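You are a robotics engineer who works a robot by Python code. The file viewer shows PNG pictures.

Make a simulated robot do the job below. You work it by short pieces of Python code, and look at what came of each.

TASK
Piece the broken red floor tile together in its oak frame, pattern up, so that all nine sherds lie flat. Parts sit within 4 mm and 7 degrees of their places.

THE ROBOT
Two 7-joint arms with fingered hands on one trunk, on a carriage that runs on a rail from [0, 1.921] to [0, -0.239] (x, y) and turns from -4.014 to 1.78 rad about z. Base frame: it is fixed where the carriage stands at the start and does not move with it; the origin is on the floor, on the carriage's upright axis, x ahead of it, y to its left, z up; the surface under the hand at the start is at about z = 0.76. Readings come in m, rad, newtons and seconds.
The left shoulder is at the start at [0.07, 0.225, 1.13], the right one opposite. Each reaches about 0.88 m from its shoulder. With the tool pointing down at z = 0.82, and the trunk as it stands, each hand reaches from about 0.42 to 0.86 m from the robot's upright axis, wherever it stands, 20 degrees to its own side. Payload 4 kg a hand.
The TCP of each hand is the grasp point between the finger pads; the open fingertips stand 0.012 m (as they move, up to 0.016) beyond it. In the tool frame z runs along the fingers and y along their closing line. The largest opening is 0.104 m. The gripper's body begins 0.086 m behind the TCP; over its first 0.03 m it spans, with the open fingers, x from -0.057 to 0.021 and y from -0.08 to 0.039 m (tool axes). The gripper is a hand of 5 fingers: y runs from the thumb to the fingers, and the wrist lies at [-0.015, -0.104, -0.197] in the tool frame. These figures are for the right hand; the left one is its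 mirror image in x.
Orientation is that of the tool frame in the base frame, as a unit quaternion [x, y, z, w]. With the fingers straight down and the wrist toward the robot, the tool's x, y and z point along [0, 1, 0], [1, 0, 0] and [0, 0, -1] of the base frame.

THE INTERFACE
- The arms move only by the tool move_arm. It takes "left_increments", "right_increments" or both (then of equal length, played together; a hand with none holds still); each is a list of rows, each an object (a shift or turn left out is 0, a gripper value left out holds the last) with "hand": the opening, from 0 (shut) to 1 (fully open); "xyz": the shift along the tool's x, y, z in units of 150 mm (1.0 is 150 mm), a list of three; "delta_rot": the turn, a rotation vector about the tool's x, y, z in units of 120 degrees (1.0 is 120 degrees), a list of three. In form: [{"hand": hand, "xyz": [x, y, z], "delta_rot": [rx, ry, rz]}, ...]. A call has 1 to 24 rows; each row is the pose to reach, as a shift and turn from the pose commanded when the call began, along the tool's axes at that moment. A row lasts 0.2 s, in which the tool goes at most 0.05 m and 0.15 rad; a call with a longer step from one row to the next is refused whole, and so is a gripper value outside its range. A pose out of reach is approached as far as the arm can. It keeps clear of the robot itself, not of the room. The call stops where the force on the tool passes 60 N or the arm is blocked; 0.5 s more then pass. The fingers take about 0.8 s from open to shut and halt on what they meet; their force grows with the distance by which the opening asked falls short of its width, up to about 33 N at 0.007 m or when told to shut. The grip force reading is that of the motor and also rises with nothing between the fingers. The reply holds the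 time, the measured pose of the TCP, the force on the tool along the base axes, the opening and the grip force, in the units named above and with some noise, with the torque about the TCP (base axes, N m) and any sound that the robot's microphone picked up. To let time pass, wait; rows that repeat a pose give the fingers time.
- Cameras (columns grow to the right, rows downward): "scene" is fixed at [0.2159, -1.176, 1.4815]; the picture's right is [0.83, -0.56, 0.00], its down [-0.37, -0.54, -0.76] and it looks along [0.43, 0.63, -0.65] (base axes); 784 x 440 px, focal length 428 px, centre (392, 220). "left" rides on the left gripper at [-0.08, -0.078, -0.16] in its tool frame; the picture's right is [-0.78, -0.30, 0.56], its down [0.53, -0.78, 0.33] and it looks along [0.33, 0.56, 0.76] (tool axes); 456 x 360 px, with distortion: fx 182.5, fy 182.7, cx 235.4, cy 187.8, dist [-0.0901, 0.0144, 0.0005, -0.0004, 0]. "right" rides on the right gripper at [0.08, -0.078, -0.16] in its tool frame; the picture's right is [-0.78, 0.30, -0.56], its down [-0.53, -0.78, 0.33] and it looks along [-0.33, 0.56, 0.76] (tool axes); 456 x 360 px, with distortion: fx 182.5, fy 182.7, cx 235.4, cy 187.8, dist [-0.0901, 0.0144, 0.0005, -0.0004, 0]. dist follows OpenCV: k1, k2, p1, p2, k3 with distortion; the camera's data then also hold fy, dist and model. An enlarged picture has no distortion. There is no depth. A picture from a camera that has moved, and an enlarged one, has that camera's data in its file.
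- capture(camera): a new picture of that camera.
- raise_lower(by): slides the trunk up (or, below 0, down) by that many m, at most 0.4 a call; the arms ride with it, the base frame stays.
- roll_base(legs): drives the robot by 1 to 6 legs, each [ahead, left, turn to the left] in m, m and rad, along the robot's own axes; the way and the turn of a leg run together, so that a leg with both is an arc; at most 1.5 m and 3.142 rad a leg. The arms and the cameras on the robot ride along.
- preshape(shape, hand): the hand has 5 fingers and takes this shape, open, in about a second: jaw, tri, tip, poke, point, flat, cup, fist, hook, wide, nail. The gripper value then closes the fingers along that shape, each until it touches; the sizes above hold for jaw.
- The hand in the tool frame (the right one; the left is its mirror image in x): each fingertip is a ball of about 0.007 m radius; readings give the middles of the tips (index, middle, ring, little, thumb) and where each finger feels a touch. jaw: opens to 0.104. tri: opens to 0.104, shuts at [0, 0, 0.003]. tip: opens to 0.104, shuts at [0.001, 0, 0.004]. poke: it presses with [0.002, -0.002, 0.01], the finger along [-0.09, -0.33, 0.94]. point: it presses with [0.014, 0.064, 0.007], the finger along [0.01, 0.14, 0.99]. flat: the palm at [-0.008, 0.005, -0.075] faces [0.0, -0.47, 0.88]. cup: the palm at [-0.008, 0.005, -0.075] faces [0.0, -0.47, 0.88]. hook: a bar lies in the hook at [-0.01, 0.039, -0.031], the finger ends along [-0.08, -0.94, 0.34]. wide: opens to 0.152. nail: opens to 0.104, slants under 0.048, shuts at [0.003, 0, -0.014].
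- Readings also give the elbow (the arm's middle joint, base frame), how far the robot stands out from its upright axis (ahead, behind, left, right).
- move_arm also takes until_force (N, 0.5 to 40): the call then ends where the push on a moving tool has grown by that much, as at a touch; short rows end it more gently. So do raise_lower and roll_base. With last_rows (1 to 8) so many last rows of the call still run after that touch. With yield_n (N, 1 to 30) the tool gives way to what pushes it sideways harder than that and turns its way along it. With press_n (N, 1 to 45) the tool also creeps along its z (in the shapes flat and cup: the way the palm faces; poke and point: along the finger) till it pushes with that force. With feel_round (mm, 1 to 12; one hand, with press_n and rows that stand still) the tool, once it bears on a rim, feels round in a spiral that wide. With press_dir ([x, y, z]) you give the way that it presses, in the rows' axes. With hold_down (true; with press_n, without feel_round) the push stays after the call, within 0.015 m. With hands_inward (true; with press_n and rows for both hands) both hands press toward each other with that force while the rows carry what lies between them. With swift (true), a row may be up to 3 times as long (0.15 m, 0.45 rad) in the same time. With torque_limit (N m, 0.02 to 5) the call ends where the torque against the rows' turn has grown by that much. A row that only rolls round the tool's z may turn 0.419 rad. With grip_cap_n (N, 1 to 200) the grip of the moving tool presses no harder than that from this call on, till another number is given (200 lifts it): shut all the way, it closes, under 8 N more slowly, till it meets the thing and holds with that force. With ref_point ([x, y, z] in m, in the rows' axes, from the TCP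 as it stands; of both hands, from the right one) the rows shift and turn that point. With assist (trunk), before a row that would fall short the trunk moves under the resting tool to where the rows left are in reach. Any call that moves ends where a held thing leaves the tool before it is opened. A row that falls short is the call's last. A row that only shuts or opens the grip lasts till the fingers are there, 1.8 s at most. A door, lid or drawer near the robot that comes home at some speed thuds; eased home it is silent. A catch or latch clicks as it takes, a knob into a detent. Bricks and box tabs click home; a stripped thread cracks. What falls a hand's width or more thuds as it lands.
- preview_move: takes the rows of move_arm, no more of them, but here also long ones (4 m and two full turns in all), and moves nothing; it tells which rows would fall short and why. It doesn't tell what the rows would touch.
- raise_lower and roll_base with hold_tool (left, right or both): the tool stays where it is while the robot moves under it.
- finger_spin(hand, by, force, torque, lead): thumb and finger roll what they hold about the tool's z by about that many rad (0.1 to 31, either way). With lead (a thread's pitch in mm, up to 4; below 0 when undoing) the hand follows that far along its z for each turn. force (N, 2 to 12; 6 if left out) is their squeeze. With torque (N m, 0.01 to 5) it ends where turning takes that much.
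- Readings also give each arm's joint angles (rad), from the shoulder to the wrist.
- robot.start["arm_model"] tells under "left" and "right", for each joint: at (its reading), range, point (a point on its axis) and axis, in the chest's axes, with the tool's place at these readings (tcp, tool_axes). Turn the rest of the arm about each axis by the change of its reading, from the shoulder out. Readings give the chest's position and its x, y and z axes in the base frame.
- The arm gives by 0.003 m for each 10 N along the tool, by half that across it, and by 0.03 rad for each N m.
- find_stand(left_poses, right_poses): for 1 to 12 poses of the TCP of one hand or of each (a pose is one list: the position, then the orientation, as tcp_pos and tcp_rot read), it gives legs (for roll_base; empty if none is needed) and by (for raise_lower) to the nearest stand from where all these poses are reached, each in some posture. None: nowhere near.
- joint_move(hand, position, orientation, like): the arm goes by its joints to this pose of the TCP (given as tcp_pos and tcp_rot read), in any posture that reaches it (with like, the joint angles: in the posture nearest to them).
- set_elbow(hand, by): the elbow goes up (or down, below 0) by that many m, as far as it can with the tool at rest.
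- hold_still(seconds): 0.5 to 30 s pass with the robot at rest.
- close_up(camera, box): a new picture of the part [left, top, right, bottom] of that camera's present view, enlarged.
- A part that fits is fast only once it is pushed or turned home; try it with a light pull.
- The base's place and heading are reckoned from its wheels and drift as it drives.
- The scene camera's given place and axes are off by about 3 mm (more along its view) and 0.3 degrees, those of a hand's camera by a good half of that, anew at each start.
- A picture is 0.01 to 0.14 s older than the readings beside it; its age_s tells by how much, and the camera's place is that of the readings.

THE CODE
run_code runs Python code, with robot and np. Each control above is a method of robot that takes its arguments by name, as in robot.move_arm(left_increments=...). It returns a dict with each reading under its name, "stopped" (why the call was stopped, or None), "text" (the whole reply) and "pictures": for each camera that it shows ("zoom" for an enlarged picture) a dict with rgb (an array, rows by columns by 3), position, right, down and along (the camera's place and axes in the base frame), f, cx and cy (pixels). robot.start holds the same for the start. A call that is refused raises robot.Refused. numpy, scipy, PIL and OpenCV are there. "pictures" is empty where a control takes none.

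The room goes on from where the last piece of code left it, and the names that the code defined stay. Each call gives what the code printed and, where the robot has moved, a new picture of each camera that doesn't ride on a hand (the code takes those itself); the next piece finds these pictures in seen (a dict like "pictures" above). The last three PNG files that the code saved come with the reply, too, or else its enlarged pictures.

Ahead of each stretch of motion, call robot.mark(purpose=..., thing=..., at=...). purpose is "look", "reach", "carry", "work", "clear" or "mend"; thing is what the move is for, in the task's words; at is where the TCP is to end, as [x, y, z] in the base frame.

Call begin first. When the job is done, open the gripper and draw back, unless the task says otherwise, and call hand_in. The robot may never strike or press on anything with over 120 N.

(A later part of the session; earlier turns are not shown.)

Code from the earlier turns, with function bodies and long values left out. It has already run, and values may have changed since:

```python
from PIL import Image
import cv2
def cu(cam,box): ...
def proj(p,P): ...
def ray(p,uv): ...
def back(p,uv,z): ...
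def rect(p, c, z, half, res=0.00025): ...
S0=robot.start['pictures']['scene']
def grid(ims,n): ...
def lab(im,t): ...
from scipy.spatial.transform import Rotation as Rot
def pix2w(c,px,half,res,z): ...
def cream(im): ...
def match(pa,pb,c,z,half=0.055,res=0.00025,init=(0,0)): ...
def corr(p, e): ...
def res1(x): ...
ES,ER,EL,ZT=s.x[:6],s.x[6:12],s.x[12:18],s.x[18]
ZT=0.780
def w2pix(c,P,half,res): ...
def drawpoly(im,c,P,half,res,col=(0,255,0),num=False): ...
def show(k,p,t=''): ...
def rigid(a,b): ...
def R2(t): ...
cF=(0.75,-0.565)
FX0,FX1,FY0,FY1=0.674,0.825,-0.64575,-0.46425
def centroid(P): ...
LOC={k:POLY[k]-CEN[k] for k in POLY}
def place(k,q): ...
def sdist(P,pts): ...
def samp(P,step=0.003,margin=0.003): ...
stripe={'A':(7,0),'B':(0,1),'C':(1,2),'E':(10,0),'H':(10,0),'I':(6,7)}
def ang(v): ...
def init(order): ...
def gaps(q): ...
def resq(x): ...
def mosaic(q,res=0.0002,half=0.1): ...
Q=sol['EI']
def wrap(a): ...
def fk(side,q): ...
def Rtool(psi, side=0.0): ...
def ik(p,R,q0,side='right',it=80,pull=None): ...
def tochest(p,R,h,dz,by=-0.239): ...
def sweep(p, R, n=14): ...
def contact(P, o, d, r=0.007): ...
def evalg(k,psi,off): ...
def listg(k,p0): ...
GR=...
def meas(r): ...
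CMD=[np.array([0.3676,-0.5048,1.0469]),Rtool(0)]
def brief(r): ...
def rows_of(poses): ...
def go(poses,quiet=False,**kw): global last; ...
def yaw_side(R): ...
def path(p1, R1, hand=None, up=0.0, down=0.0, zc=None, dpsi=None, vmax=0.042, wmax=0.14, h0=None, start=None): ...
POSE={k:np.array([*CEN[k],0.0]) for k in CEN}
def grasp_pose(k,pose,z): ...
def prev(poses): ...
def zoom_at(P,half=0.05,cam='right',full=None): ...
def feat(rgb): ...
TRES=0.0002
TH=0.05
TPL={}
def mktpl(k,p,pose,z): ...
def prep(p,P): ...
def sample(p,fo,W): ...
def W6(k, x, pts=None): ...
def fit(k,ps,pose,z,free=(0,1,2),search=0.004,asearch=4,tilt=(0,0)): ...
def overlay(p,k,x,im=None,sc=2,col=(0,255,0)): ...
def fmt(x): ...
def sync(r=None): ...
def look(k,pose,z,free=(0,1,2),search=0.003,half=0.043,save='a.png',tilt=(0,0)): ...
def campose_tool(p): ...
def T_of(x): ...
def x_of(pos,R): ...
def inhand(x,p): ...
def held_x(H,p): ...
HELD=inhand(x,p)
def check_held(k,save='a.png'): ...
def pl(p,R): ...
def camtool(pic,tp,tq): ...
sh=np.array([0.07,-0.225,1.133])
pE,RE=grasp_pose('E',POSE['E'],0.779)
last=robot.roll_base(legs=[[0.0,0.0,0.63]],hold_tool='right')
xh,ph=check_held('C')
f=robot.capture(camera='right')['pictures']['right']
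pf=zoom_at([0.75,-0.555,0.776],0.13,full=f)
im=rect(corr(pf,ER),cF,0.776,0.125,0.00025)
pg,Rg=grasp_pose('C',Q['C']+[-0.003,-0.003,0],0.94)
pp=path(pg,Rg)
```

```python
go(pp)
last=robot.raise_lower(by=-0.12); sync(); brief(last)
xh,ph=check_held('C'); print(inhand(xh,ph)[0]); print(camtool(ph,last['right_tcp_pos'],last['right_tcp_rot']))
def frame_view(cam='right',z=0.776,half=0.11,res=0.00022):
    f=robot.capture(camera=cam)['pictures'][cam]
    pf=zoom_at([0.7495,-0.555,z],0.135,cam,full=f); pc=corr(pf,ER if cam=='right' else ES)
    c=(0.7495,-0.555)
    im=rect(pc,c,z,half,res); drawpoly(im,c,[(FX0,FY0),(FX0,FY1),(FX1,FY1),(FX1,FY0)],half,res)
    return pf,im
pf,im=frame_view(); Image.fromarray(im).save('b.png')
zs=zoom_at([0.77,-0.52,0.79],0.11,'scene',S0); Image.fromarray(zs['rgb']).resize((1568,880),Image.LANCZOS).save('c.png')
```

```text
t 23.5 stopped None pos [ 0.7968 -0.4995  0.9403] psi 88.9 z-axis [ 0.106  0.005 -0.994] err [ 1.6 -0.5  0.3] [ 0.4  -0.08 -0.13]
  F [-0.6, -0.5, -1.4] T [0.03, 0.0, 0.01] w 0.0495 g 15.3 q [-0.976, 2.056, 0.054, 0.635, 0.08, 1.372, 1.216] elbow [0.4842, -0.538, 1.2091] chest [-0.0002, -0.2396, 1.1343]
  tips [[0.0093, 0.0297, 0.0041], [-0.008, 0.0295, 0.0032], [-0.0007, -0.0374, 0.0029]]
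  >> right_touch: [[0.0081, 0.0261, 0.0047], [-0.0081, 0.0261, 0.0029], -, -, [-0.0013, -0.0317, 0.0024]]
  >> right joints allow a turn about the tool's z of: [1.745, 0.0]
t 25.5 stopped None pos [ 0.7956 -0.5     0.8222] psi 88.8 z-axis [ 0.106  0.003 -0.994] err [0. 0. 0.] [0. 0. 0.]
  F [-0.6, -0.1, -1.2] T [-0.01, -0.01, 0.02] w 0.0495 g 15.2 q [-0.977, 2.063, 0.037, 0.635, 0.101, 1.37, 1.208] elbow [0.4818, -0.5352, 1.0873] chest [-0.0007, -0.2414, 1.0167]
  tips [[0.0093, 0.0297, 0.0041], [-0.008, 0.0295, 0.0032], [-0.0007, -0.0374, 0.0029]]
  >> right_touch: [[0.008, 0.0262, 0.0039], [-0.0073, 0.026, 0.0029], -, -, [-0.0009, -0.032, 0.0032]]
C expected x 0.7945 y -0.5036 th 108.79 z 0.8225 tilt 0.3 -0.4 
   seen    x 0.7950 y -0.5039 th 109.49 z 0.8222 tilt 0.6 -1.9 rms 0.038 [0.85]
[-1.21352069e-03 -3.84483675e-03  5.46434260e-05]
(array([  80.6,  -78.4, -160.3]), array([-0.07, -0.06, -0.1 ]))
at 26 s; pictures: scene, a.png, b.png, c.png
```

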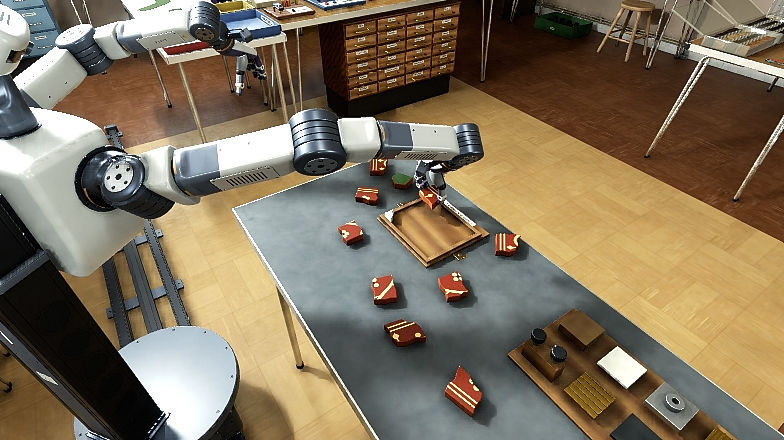

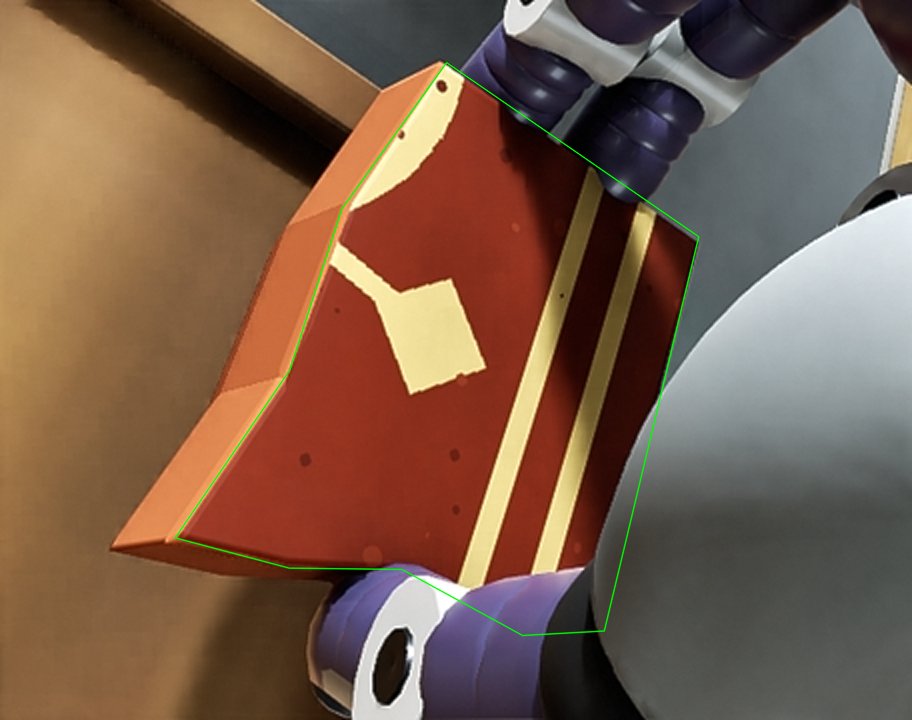

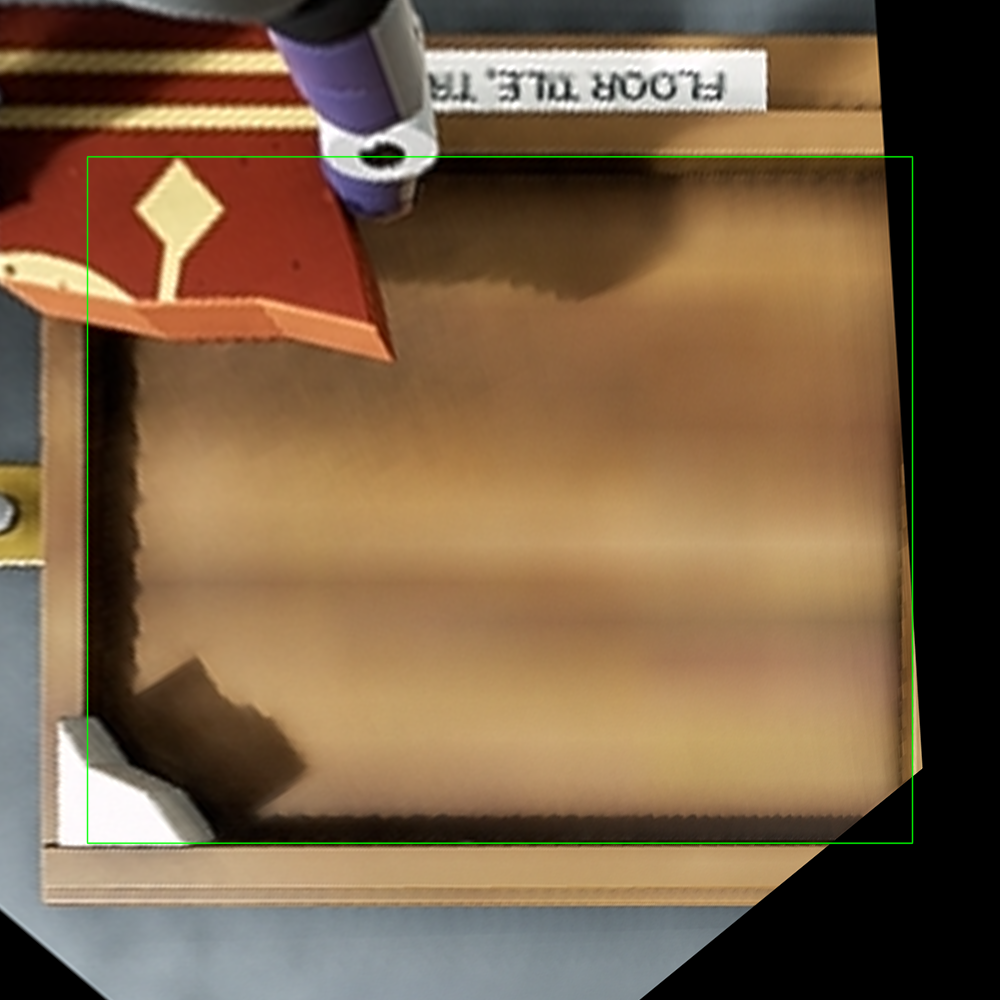

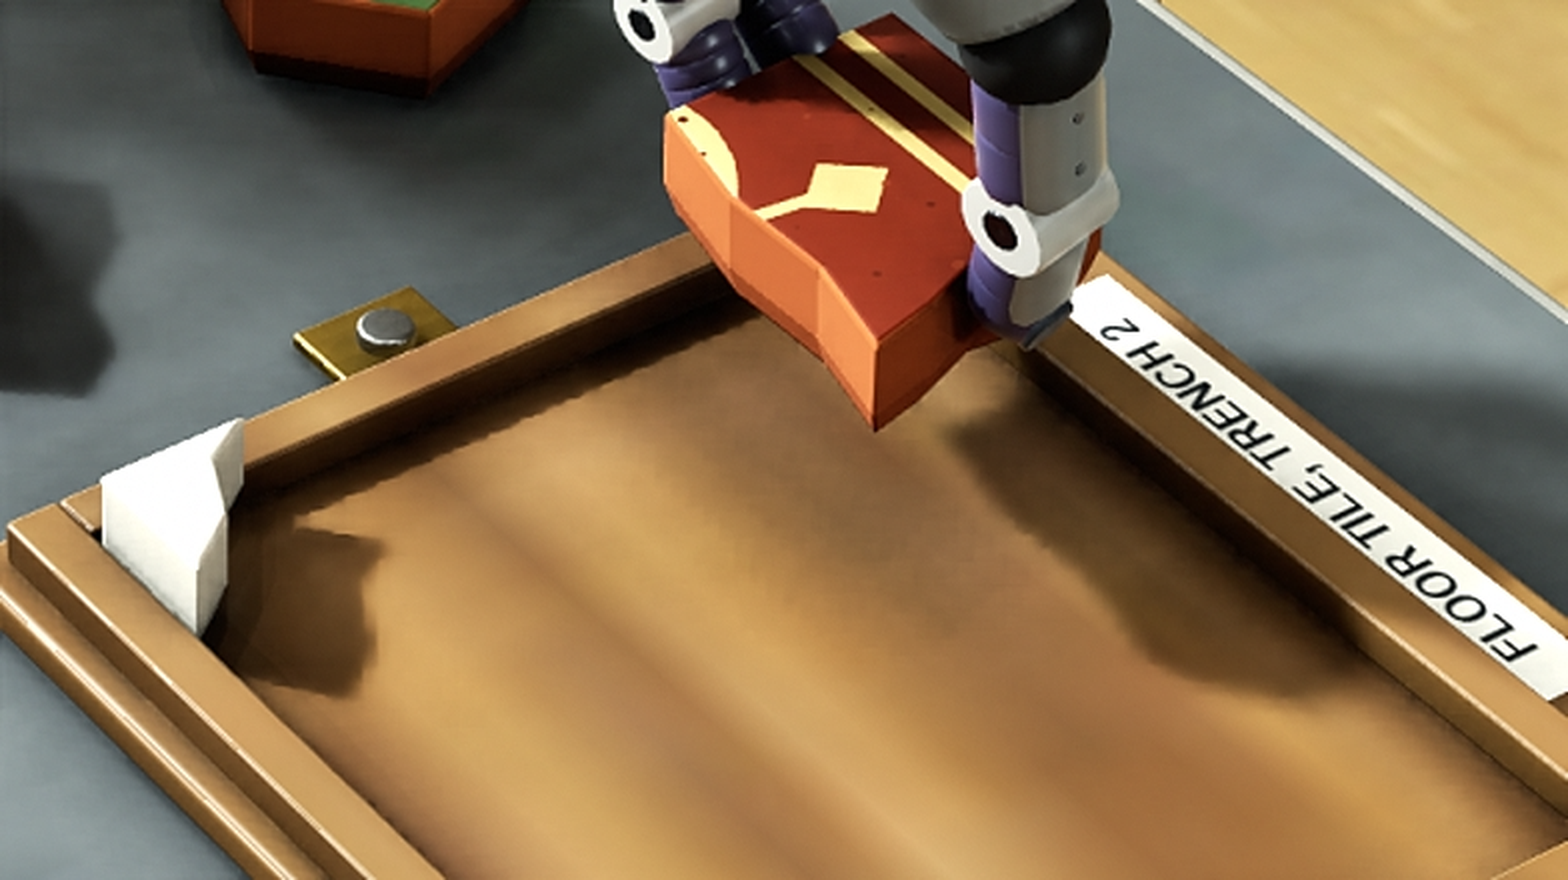

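```python
# exact turn from the straight edges, and places 0.4 mm from the walls
walls={'A':[((7,0),'x1'),((0,1),'y0')],'B':[((0,1),'x0'),((8,0),'y0')],'C':[((1,2),'x1'),((0,1),'y1')],'H':[((10,0),'x0'),((3,4),'y1')],
       'D':[((3,4),'y0')],'F':[((9,0),'y1')],'E':[((10,0),'x0')],'I':[((6,7),'x1')],'G':[]}
def stripe_angle(k):
    f,_=feat(TPL[k]['rgb']); n=f.shape[0]; a=(np.arange(n)+0.5)*TRES-TH
    L=np.stack(np.meshgrid(a,a,indexing='ij'),-1).reshape(-1,2); f=f.ravel()
    W=L@R2(Q[k][2]).T+Q[k][:2]
    dw=np.minimum(W[:,0]-FX0,FX1-W[:,0]); m=(dw>0.006)&(dw<0.0235)&(f>0.5)
    m[m]=sdist(LOC[k],L[m])<-0.003
    W=W[m];dw=dw[m]; S=np.zeros((2,2)); mu=[]
    for g in (dw<0.0157,dw>=0.0157):
        d=W[g]-W[g].mean(0); S+=d.T@d; mu.append(round(dw[g].mean()*1000,2))
    return np.arctan2(S[0,1],S[1,1]-S[0,0]),mu
TGT={}
for k in Q:
    q=Q[k].copy(); P=place(k,q)
    ea=[wrap(2*2*ang(P[j]-P[i]))/4 for (i,j),w in walls[k]]
    if k in stripe:
        sa,mu=stripe_angle(k); q[2]+=sa; print(k,'stripe',round(np.degrees(sa),2),mu,'edges',np.round(np.degrees(-np.array(ea)),2))
    elif ea: q[2]-=ea[0]*0.7; print(k,'edges',np.round(np.degrees(-np.array(ea)),2))
    P=place(k,q)
    for (i,j),w in walls[k]:
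        m=(P[i]+P[j])/2; g=0.0004
        if w=='x1': q[0]+=FX1-g-m[0]
        if w=='x0': q[0]+=FX0+g-m[0]
        if w=='y1': q[1]+=FY1-g-m[1]
        if w=='y0': q[1]+=FY0+g-m[1]
    TGT[k]=q; print('   shift',np.round((q[:2]-Q[k][:2])*1000,1))
x0=held_x(HELD,ph)
xa,e,o=fit('C',corr(ph,ER),x0[:3],x0[3],search=0,tilt=x0[4:]); print('hand ',fmt(xa),e,o)
zs=corr(zoom_at([x0[0],x0[1],x0[3]],0.05,'scene',S0),ES)
xb,e,o=fit('C',zs,x0[:3],x0[3],search=0.003,tilt=x0[4:]); print('scene',fmt(xb),e,o)
Image.fromarray(overlay(corr(ph,ER),'C',xa)).save('a.png'); Image.fromarray(overlay(zs,'C',xb)).save('b.png'); Image.fromarray(mosaic(TGT)).save('c.png')
print(TGT['C'],np.degrees(TGT['C'][2]))
prev([(CMD[0]-[0,0,0.035],CMD[1],None)])
```

```text
A stripe -0.04 [np.float64(11.12), np.float64(20.11)] edges [-1.1  -0.11]
   shift [ 0.9 -1.3]
B stripe -0.68 [np.float64(11.51), np.float64(20.48)] edges [-0.51 -0.93]
   shift [-0.9 -1.5]
C stripe 0.64 [np.float64(11.4), np.float64(20.39)] edges [-0.69  0.73]
   shift [1.1 1.4]
D edges [0.45]
   shift [ 0.  -1.2]
E stripe 0.54 [np.float64(11.65), np.float64(20.57)] edges [0.14]
   shift [-1.2  0. ]
F edges [1.03]
   shift [0. 1.]
   shift [0. 0.]
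H stripe 0.86 [np.float64(11.37), np.float64(20.42)] edges [0.4  0.57]
   shift [-1.3  1.4]
I stripe -0.1 [np.float64(11.18), np.float64(20.11)] edges [-0.29]
   shift [1.3 0. ]
hand  x 0.7950 y -0.5043 th 109.41 z 0.8225 tilt 0.3 -0.4 0.05334651097655296 [0.85]
scene x 0.7951 y -0.5051 th 109.25 z 0.8225 tilt 0.3 -0.4 0.19276206195354462 [0.76]
[ 0.79925416 -0.49459728 -4.37870731] -250.88144886743913
every row is in reach
right fingertips at the last pose, as now bent (base frame): [[0.788, -0.469, 0.781], [0.805, -0.47, 0.784], [0.814, -0.504, 0.853], [0.825, -0.505, 0.86], [0.796, -0.537, 0.783]]
at 26 s; pictures: scene, a.png, b.png, c.png
```

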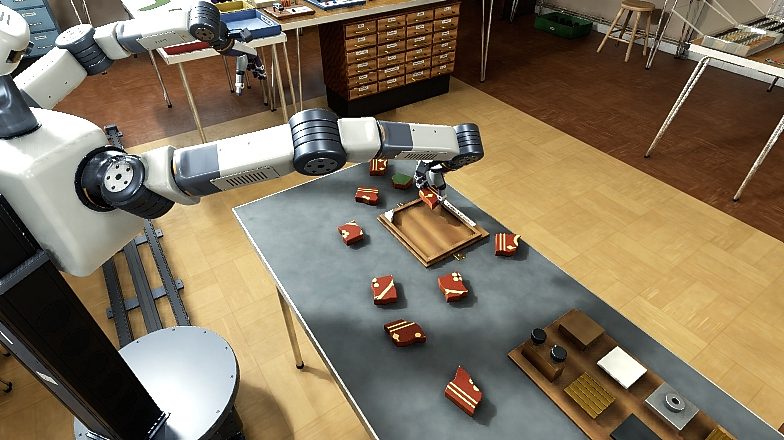

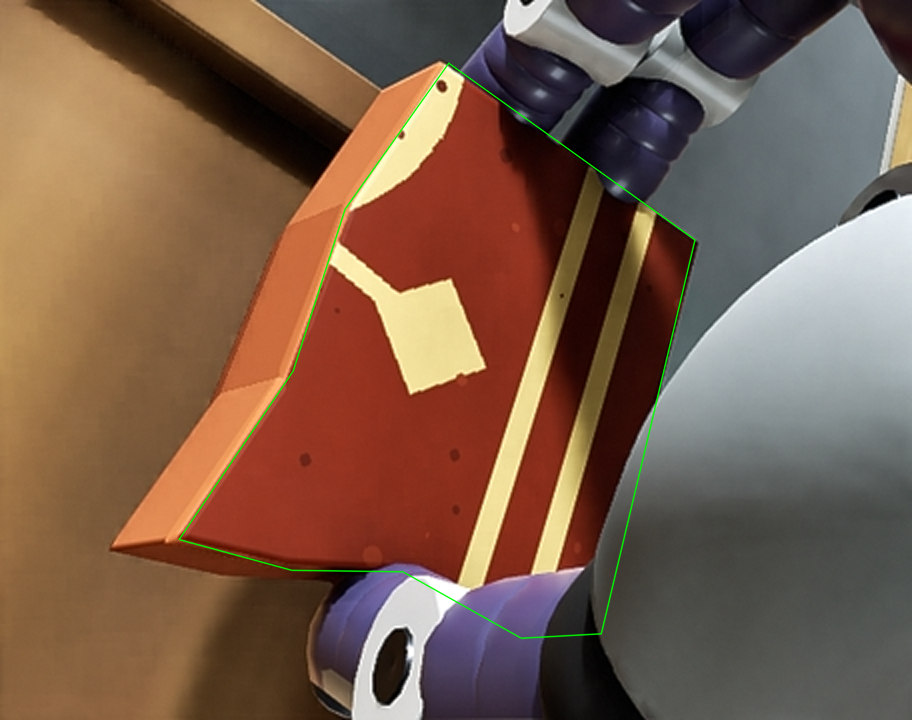

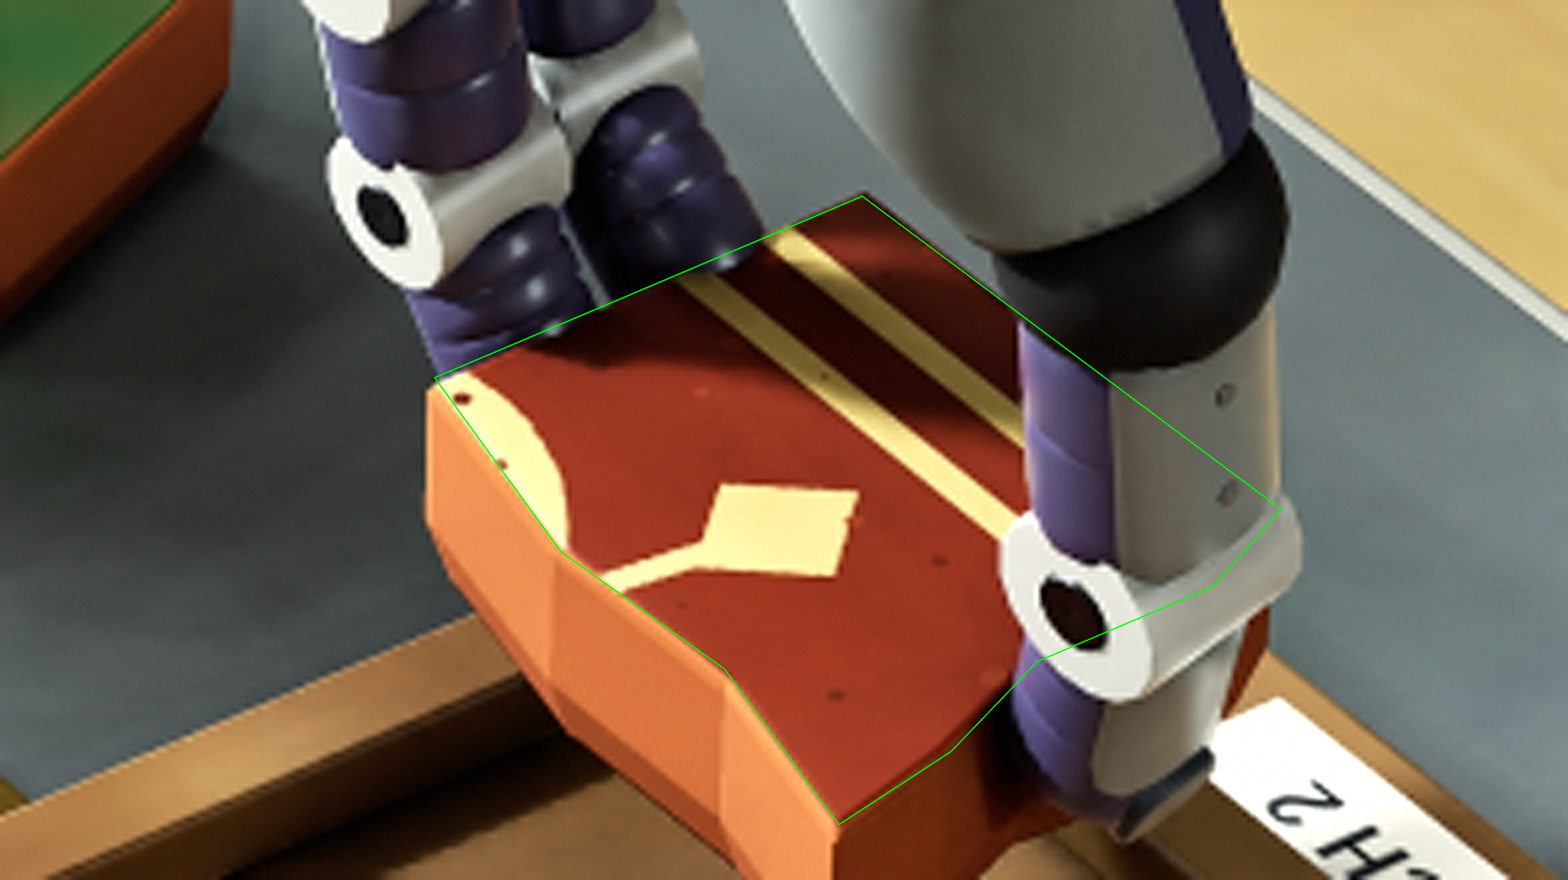

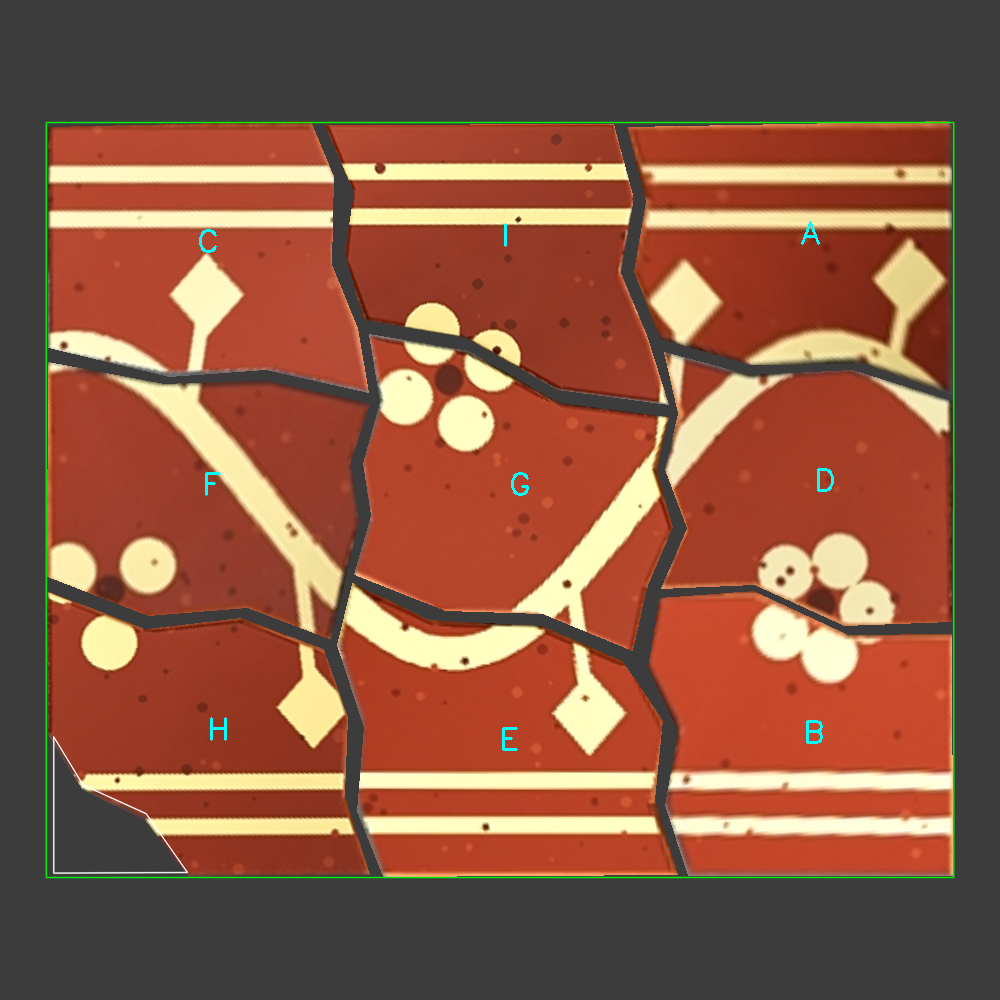

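```python
def rel_target(x,tgt,z,level=False):
    # tool pose that brings the held sherd from x to tgt at top height z
    dR=Rot.from_rotvec([0,0,wrap(tgt[2]-x[2])]).as_matrix()
    if level: dR=dR@Rot.from_rotvec([-x[4],-x[5],0]).as_matrix()
    ps=np.array([x[0],x[1],x[3]])
    return np.array([tgt[0],tgt[1],z])+dR@(CMD[0]-ps),dR@CMD[1]
xc=xa.copy(); xc[1]=-0.5047; xc[2]=np.radians(109.35)
p1,R1_=rel_target(xc,TGT['C']+[-0.002,-0.002,0],0.7905)
pp=path(p1,R1_,down=0.012,vmax=0.012); print([np.round(p,4) for p,_,_ in pp])
go(pp,until_force=4)
def both(k,x0=None,save=True,freez=False):
    f=robot.capture(camera='right')['pictures']['right']
    x0=held_x(HELD,f) if x0 is None else x0
    p=zoom_at([x0[0],x0[1],x0[3]],0.05,full=f); pc=corr(p,ER)
    xa,e,o=fit(k,pc,x0[:3],x0[3],search=0.002,asearch=2,tilt=x0[4:]); print(k,'expect',fmt(x0)); print('  hand  ',fmt(xa),round(e,3),o)
    x6,e,o=fit(k,pc,xa[:3],xa[3],free=range(6),search=0,tilt=x0[4:]); print('  hand6 ',fmt(x6),round(e,3),o)
    zs=corr(zoom_at([x0[0],x0[1],x0[3]-0.01],0.06,'scene',S0),ES)
    try:
        xb,e,o=fit(k,zs,xa[:3],x0[3],search=0.002,asearch=2,tilt=x0[4:]); print('  scene ',fmt(xb),round(e,3),o)
    except Exception as ex: xb=xa; print('  scene: not seen')
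    print('  to target mm',np.round((TGT[k][:2]-xa[:2])*1000,1),np.round((TGT[k][:2]-xb[:2])*1000,1),'deg',round(np.degrees(wrap(TGT[k][2]-xa[2])),2), 'cam',camtool(p,last['right_tcp_pos'],last['right_tcp_rot'])[0])
    if save:
        Image.fromarray(framelines(pc,overlay(pc,k,xa),2)).save('a.png'); Image.fromarray(framelines(zs,overlay(zs,k,xb),2)).save('b.png')
    return xa,xb,p
def framelines(p,im,sc):
    C_=np.array([(FX0,FY0),(FX0,FY1),(FX1,FY1),(FX1,FY0)])
    pts=np.concatenate([np.linspace(C_[i],C_[(i+1)%4],30) for i in range(4)])
    uv=proj(p,np.c_[pts,np.full(len(pts),0.776)])*sc-0.5
    cv2.polylines(im,[np.round(np.clip(uv,-2e4,2e4)*16).astype(np.int32)],True,(0,255,255),1,cv2.LINE_AA,4); return im
xa,xb,ph=both('C')
pf,im=frame_view(); Image.fromarray(im).save('c.png')
```

```text
[array([ 0.7959, -0.4988,  0.8192]), array([ 0.7968, -0.4956,  0.8114]), array([ 0.7978, -0.4922,  0.8019]), array([ 0.7979, -0.4919,  0.7934]), array([ 0.7979, -0.4919,  0.7902])]
t 27.5 stopped None pos [ 0.7993 -0.4918  0.7889] psi 88.8 z-axis [ 0.106  0.003 -0.994] err [ 1.4  0.1 -1.3] [0.   0.   0.23]
  F [-0.5, -0.3, -1.3] T [0.03, 0.05, -0.02] w 0.0495 g 15.3 q [-1.086, 2.065, 0.087, 0.632, 0.143, 1.326, 1.175] elbow [0.4884, -0.5296, 1.0713] chest [-0.0003, -0.2414, 1.0167]
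  tips [[0.0093, 0.0297, 0.0041], [-0.0091, 0.0306, 0.0029], [-0.0007, -0.0374, 0.0029]]
  >> right_touch: [[0.0092, 0.0263, 0.0039], [-0.0086, 0.0263, 0.0027], -, -, [0.0001, -0.031, 0.0029]]
  >> right joints allow a turn about the tool's z of: [1.92, 0.0]
C expect x 0.7981 y -0.4948 th 108.78 z 0.7903 tilt 0.2 -0.4
  hand   x 0.7983 y -0.4955 th 109.29 z 0.7903 tilt 0.2 -0.4 0.074 [0.82]
  hand6  x 0.7982 y -0.4954 th 109.61 z 0.7904 tilt 1.0 -1.0 0.078 [0.82]
  scene  x 0.7967 y -0.4973 th 109.16 z 0.7903 tilt 0.2 -0.4 0.23 [0.77]
  to target mm [0.9 0.9] [2.6 2.7] deg -0.17 cam [  80.6  -77.6 -161.5]
at 27 s; pictures: scene, a.png, b.png, c.png
```

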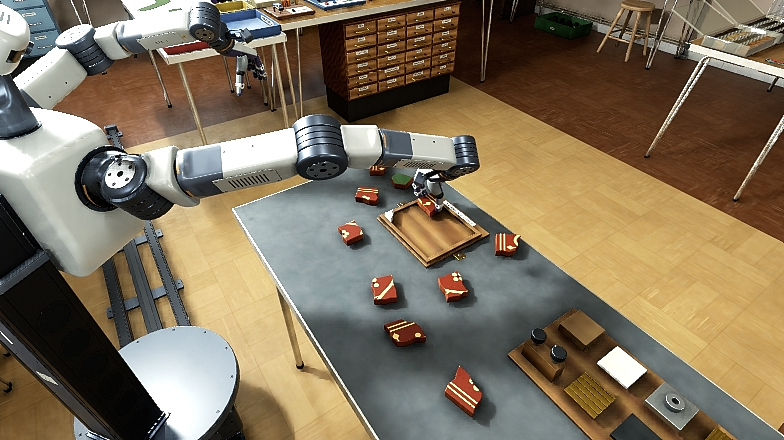

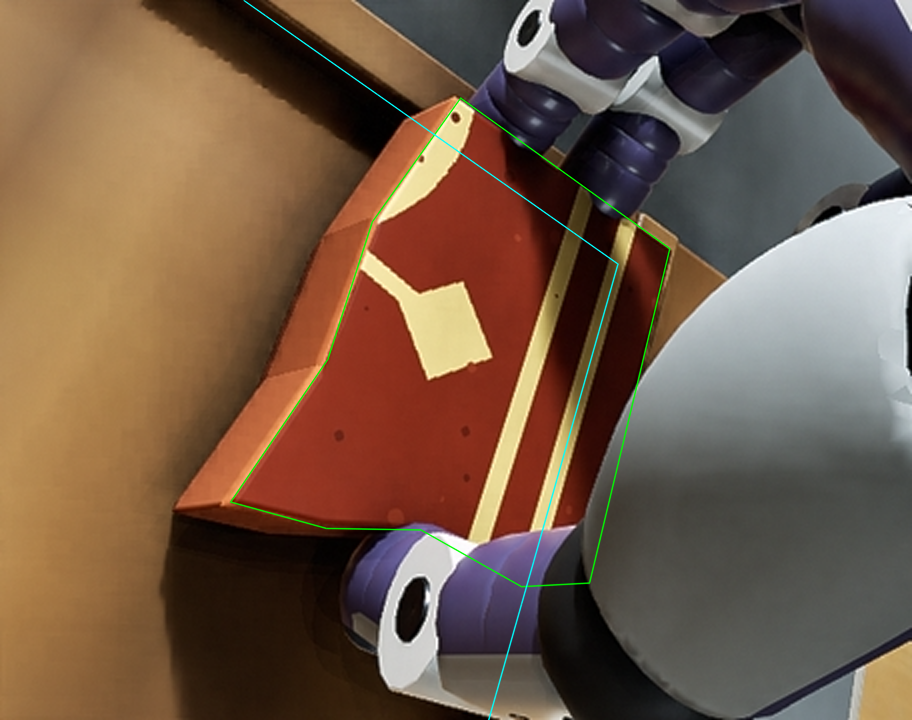

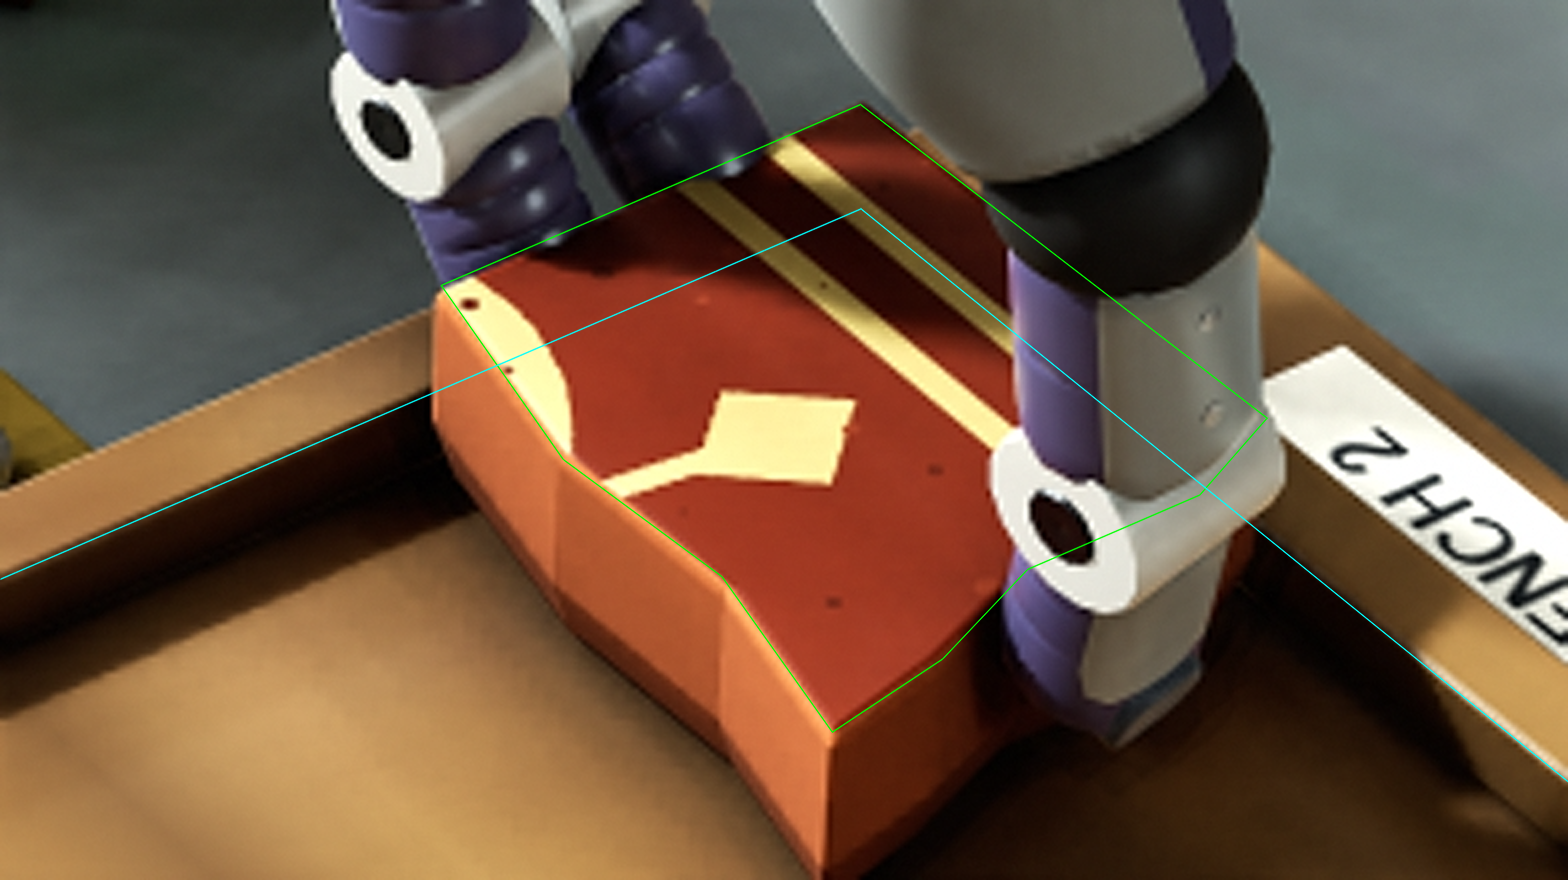

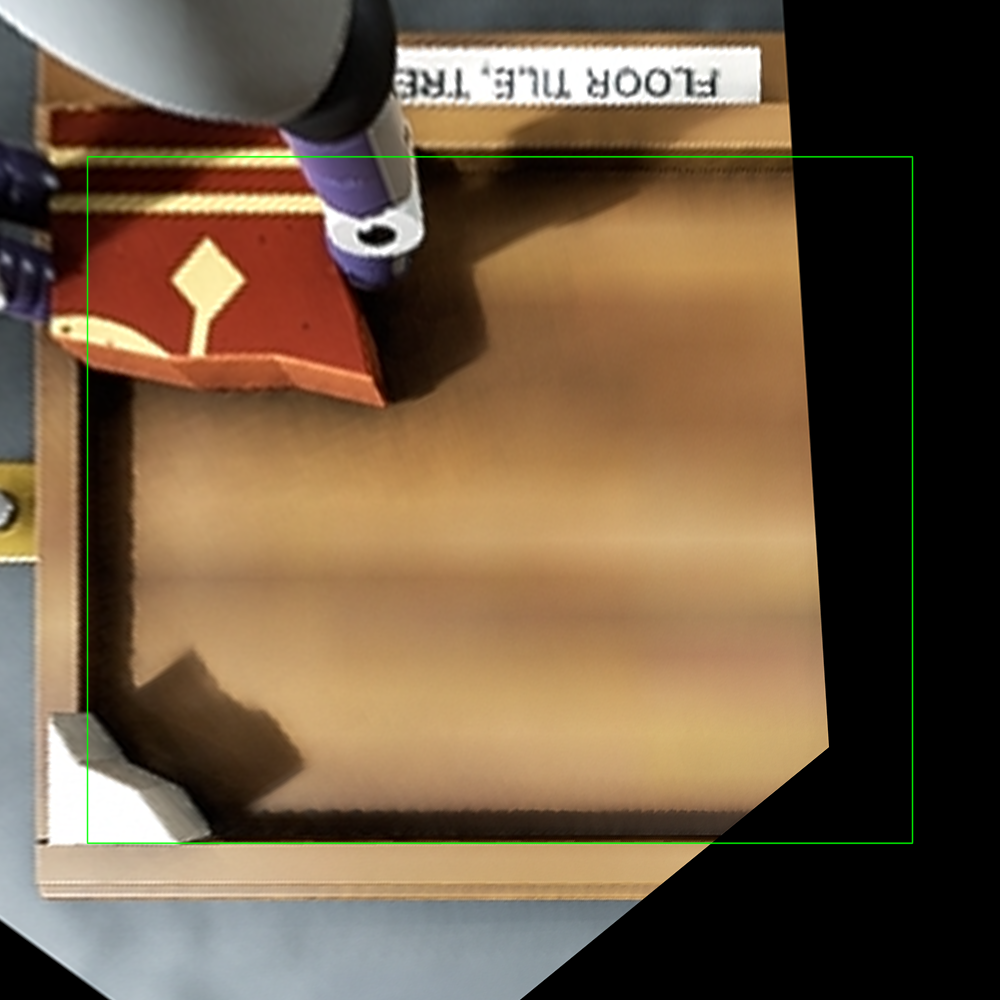

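```python
p0=CMD[0].copy(); R_=Rot.from_rotvec([0,0,np.radians(-0.1)]).as_matrix()@CMD[1]
pp=[(p0+[0.001,0.001,-0.0002],R_,None),(p0+[0.002,0.002,-0.0005],R_,None)]+[(p0+[0.002,0.002,-0.0005-0.0008*i],R_,None) for i in range(1,5)]
go(pp,until_force=3)
xa,xb,ph=both('C')
```

```text
t 29.1 stopped stopped in row 5 (right hand): the force on the tool changed by as much as was asked; the commanded pose now lies on the row's line, as far along as the tool got pos [ 0.8    -0.4893  0.7895] psi 88.8 z-axis [ 0.106  0.005 -0.994] err [0. 0. 0.] [0. 0. 0.]
  F [-0.3, 0.1, 0.5] T [0.03, 0.04, -0.02] w 0.0497 g 15.3 q [-1.098, 2.07, 0.094, 0.625, 0.15, 1.328, 1.176] elbow [0.4889, -0.5285, 1.0726] chest [-0.0004, -0.2413, 1.0166]
  tips [[0.0095, 0.029, 0.0039], [-0.0091, 0.0306, 0.0029], [-0.0007, -0.0374, 0.0029]]
  >> right_touch: [[0.0103, 0.0265, 0.0053], [-0.0094, 0.0261, 0.002], -, -, [0.0003, -0.0324, 0.0032]]
  >> right joints allow a turn about the tool's z of: [1.92, 0.0]
  >> stopped in row 5 (right hand): the force on the tool changed by as much as was asked; the commanded pose now lies on the row's line, as far along as the tool got
C expect x 0.7993 y -0.4933 th 108.73 z 0.7889 tilt 0.2 -0.2
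  hand   x 0.7995 y -0.4942 th 109.21 z 0.7889 tilt 0.2 -0.2 0.086 [0.8]
  hand6  x 0.7993 y -0.4943 th 109.56 z 0.7892 tilt 1.0 -0.6 0.084 [0.8]
  scene  x 0.7991 y -0.4942 th 109.01 z 0.7889 tilt 0.2 -0.2 0.223 [0.8]
  to target mm [-0.3 -0.4] [ 0.2 -0.4] deg -0.09 cam [  80.1  -78.3 -159.8]
at 29 s; pictures: scene, a.png, b.png
```

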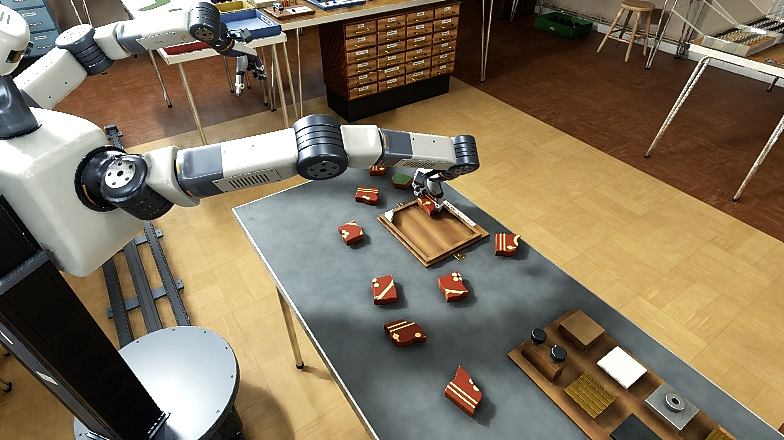

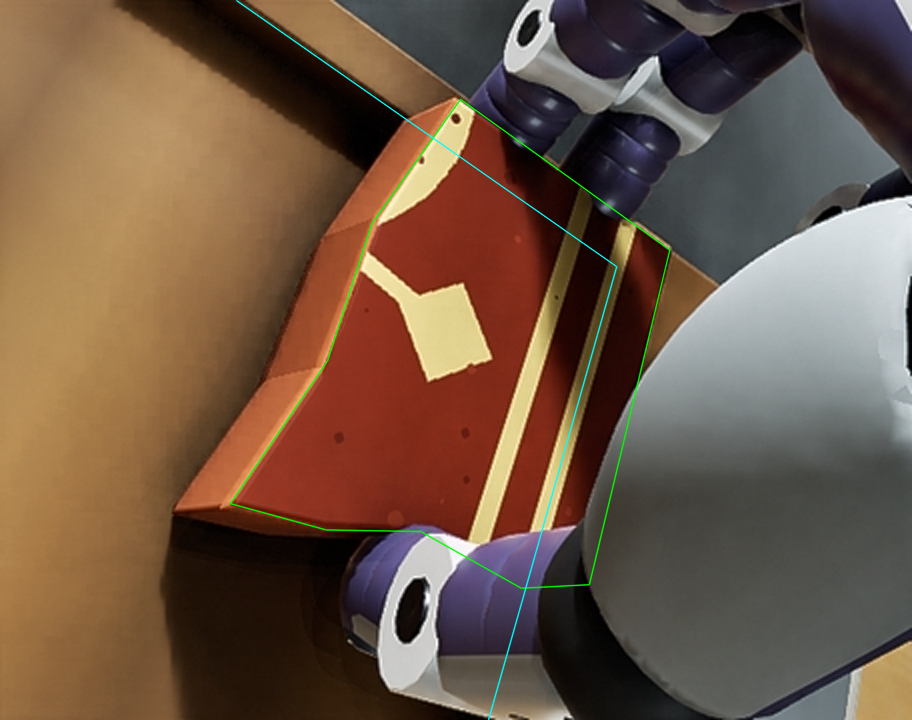

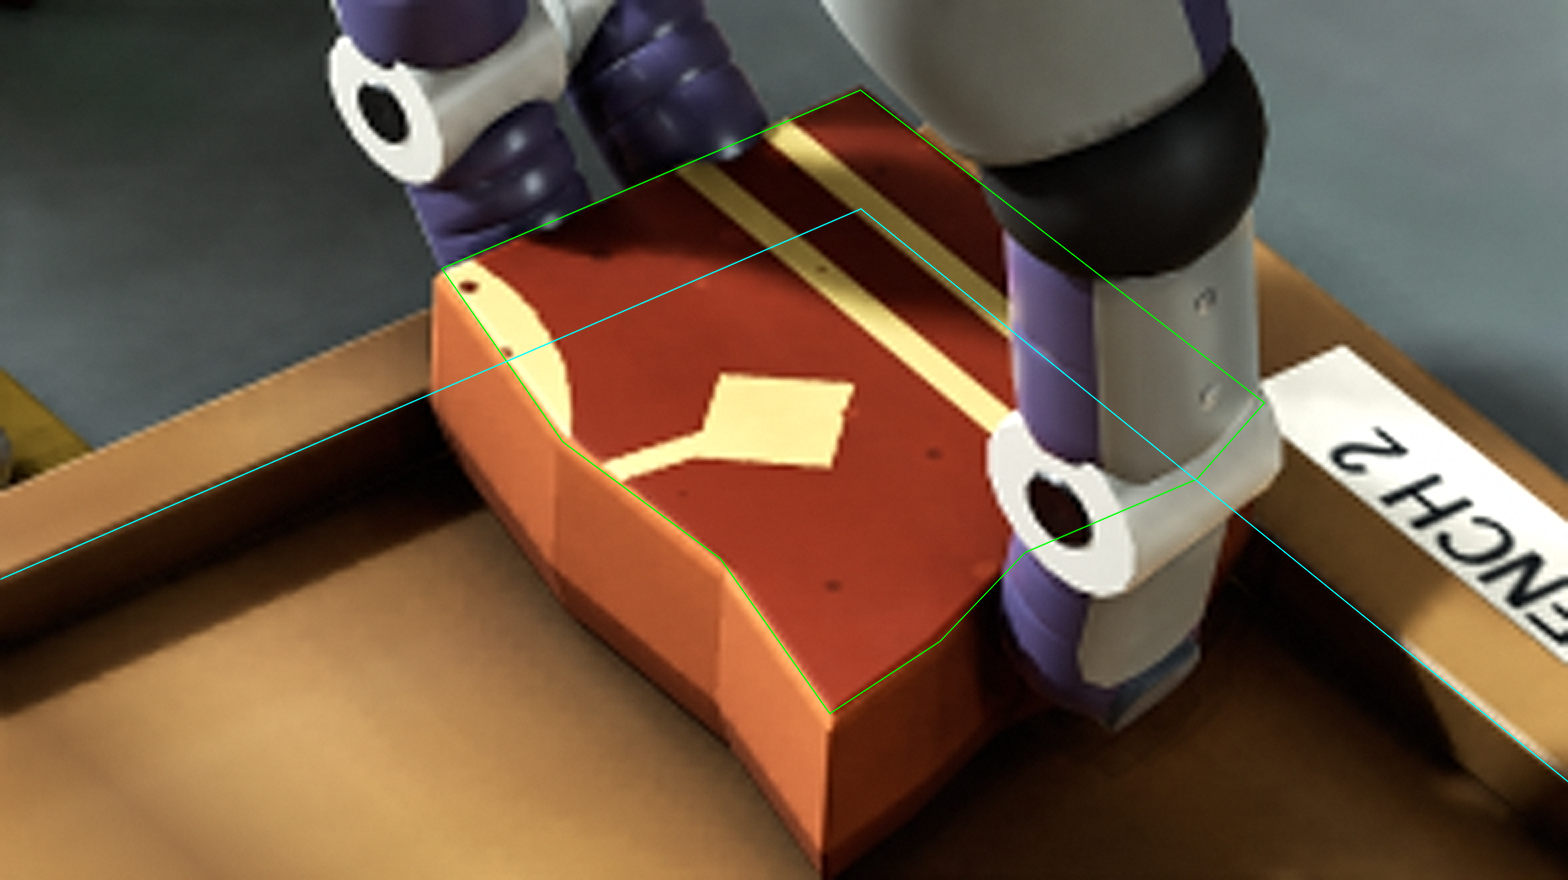

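```python
def release(k,extra=0.010,lift=0.022):
    w=(GR[k][3]/1000+extra)/0.104
    robot.mark(purpose='clear',thing='red sherd',at=[float(v) for v in CMD[0]+[0,0,lift]])
    p0,R0_=CMD[0].copy(),CMD[1]
    return [(p0,R0_,w),(p0,R0_,w),(p0+[0,0,lift*0.25],R0_,w),(p0+[0,0,lift],R0_,w)],w
def scene_fit(k,pose,z,search=0.003,asearch=4,save=None):
    zs=corr(zoom_at([pose[0],pose[1],z],0.055,'scene',S0),ES)
    x,e,o=fit(k,zs,pose[:3],z,search=search,asearch=asearch)
    if save: Image.fromarray(overlay(zs,k,x,sc=1)).save(save)
    return x,e,o
def soft_sync(g=0.5):
    p,R=meas(last); CMD[0]=CMD[0]+g*(p-CMD[0]); CMD[1]=Rot.from_rotvec(g*Rot.from_matrix(R@CMD[1].T).as_rotvec()).as_matrix()@CMD[1]
ZG=0.7792
rel,w=release('C')
pg,Rg=grasp_pose('A',POSE['A'],ZG+0.026)
pp=rel+path(pg,Rg,hand=(GR['A'][3]+18)/104,h0=w,up=0.02,down=0.02,start=rel[-1][:2])
print(len(pp),[np.round(p,3) for p,_,_ in pp]); prev(pp+[(pg-[0,0,0.026],Rg,None)])
```

```text
13 [array([ 0.8  , -0.489,  0.79 ]), array([ 0.8  , -0.489,  0.79 ]), array([ 0.8  , -0.489,  0.795]), array([ 0.8  , -0.489,  0.812]), array([ 0.8  , -0.489,  0.822]), array([ 0.799, -0.464,  0.831]), array([ 0.797, -0.427,  0.83 ]), array([ 0.795, -0.39 ,  0.829]), array([ 0.793, -0.354,  0.828]), array([ 0.791, -0.317,  0.827]), array([ 0.789, -0.281,  0.826]), array([ 0.788, -0.255,  0.816]), array([ 0.788, -0.255,  0.805])]
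every row is in reach
right fingertips at the last pose, as now bent (base frame): [[0.798, -0.227, 0.773], [0.813, -0.236, 0.774], [0.807, -0.273, 0.843], [0.816, -0.28, 0.849], [0.767, -0.286, 0.775]]
at 29 s; pictures: scene
```

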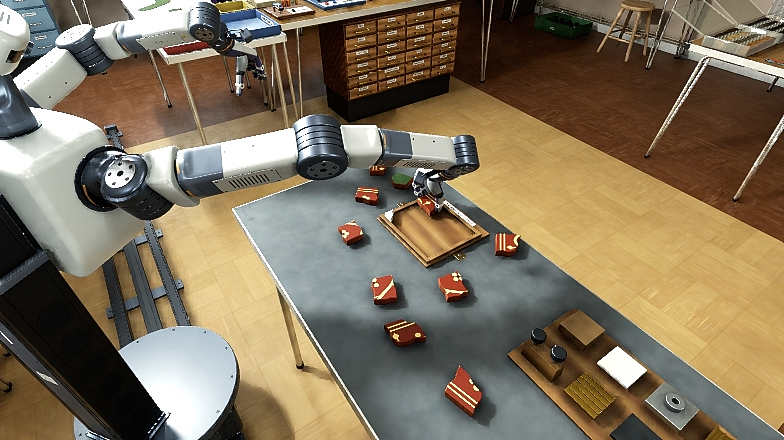

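```python
def hover(k,name,dpsi=None,zc=None,w0=None,preview=True):
    pg,Rg=grasp_pose(k,POSE[k],ZG)
    robot.mark(purpose='reach',thing='red sherd (%s)'%name,at=[float(v) for v in pg])
    pp=path(pg+[0,0,0.026],Rg,hand=(GR[k][3]+18)/104,h0=w0,up=0.02,down=0.02,dpsi=dpsi,zc=zc)
    if preview:
        t=robot.preview_move(right_increments=rows_of(pp[-23:]+[(pg,Rg,None)]))['text']
        if 'every row' not in t: print(t); return None
    go(pp); soft_sync()
    x,p,e=look(k,POSE[k],ZT,search=0.004)
    xs,es,o=scene_fit(k,POSE[k],ZT); print('  scene:',fmt(xs),round(es,3),o,' model',np.round(POSE[k],4))
    pt,Rt=campose_tool(p); pg,Rg=grasp_pose(k,x[:3],ZG)
    print('  delta mm',np.round((pg-pt)*1000,1),'cam',camtool(p,last['right_tcp_pos'],last['right_tcp_rot'])[0],'cam-cmd',np.round((pt-CMD[0])*1000,1))
    return x,p
go(rel)
hv=hover('A','far right corner of the tile',w0=w)
x,e,o=scene_fit('C',TGT['C'],0.788,save='b.png'); print('C placed',fmt(x),e,o,np.round((x[:2]-TGT['C'][:2])*1000,1))
```

```text
t 30.9 stopped None pos [ 0.8003 -0.4897  0.8126] psi 88.8 z-axis [ 0.108  0.005 -0.994] err [ 0.3 -0.4  1.1] [-0.   -0.11 -0.  ]
  F [-0.5, 0.1, 0.2] T [0.03, -0.02, 0.0] w 0.0681 g 0.1 q [-1.026, 2.075, 0.063, 0.632, 0.122, 1.349, 1.206] elbow [0.4906, -0.5337, 1.085] chest [-0.0007, -0.2412, 1.0167]
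  tips [[0.0089, 0.041, 0.0037], [-0.0085, 0.0411, 0.0027], [0.0, -0.0425, 0.0028]]
  >> right joints allow a turn about the tool's z of: [1.745, 0.0]
t 33.1 stopped None pos [ 0.7889 -0.254   0.8036] psi 55.6 z-axis [-0.001 -0.002 -1.   ] err [ 1.2  1.3 -1.6] [-0.11  0.03  0.06]
  F [0.0, -0.6, -0.2] T [0.03, 0.0, -0.01] w 0.0815 g 0.1 q [-0.84, 2.424, -0.01, 1.276, 0.171, 0.522, 2.0] elbow [0.4855, -0.4406, 1.1694] chest [0.001, -0.2397, 1.0132]
  tips [[0.0092, 0.0469, 0.0042], [-0.0089, 0.0475, 0.0038], [-0.0006, -0.0476, 0.0027]]
  >> right joints allow a turn about the tool's z of: [0.349, -0.698]
A hand: x 0.7899 y -0.2544 th -0.23 z 0.7800 tilt 0.0 0.0 rms 0.110 [1.0]
  scene: x 0.7878 y -0.2548 th -0.37 z 0.7800 tilt 0.0 0.0 0.096 [0.6]  model [ 0.7877 -0.2553  0.    ]
  delta mm [  1.   -0.5 -25.8] cam [  78.7  -77.3 -162.2] cam-cmd [0.6 0.8 0.6]
C placed x 0.7985 y -0.4953 th -250.90 z 0.7880 tilt 0.0 0.0 0.024935629218816757 [1.0] [-0.8 -0.7]
at 33 s; pictures: scene, a.png, b.png
```

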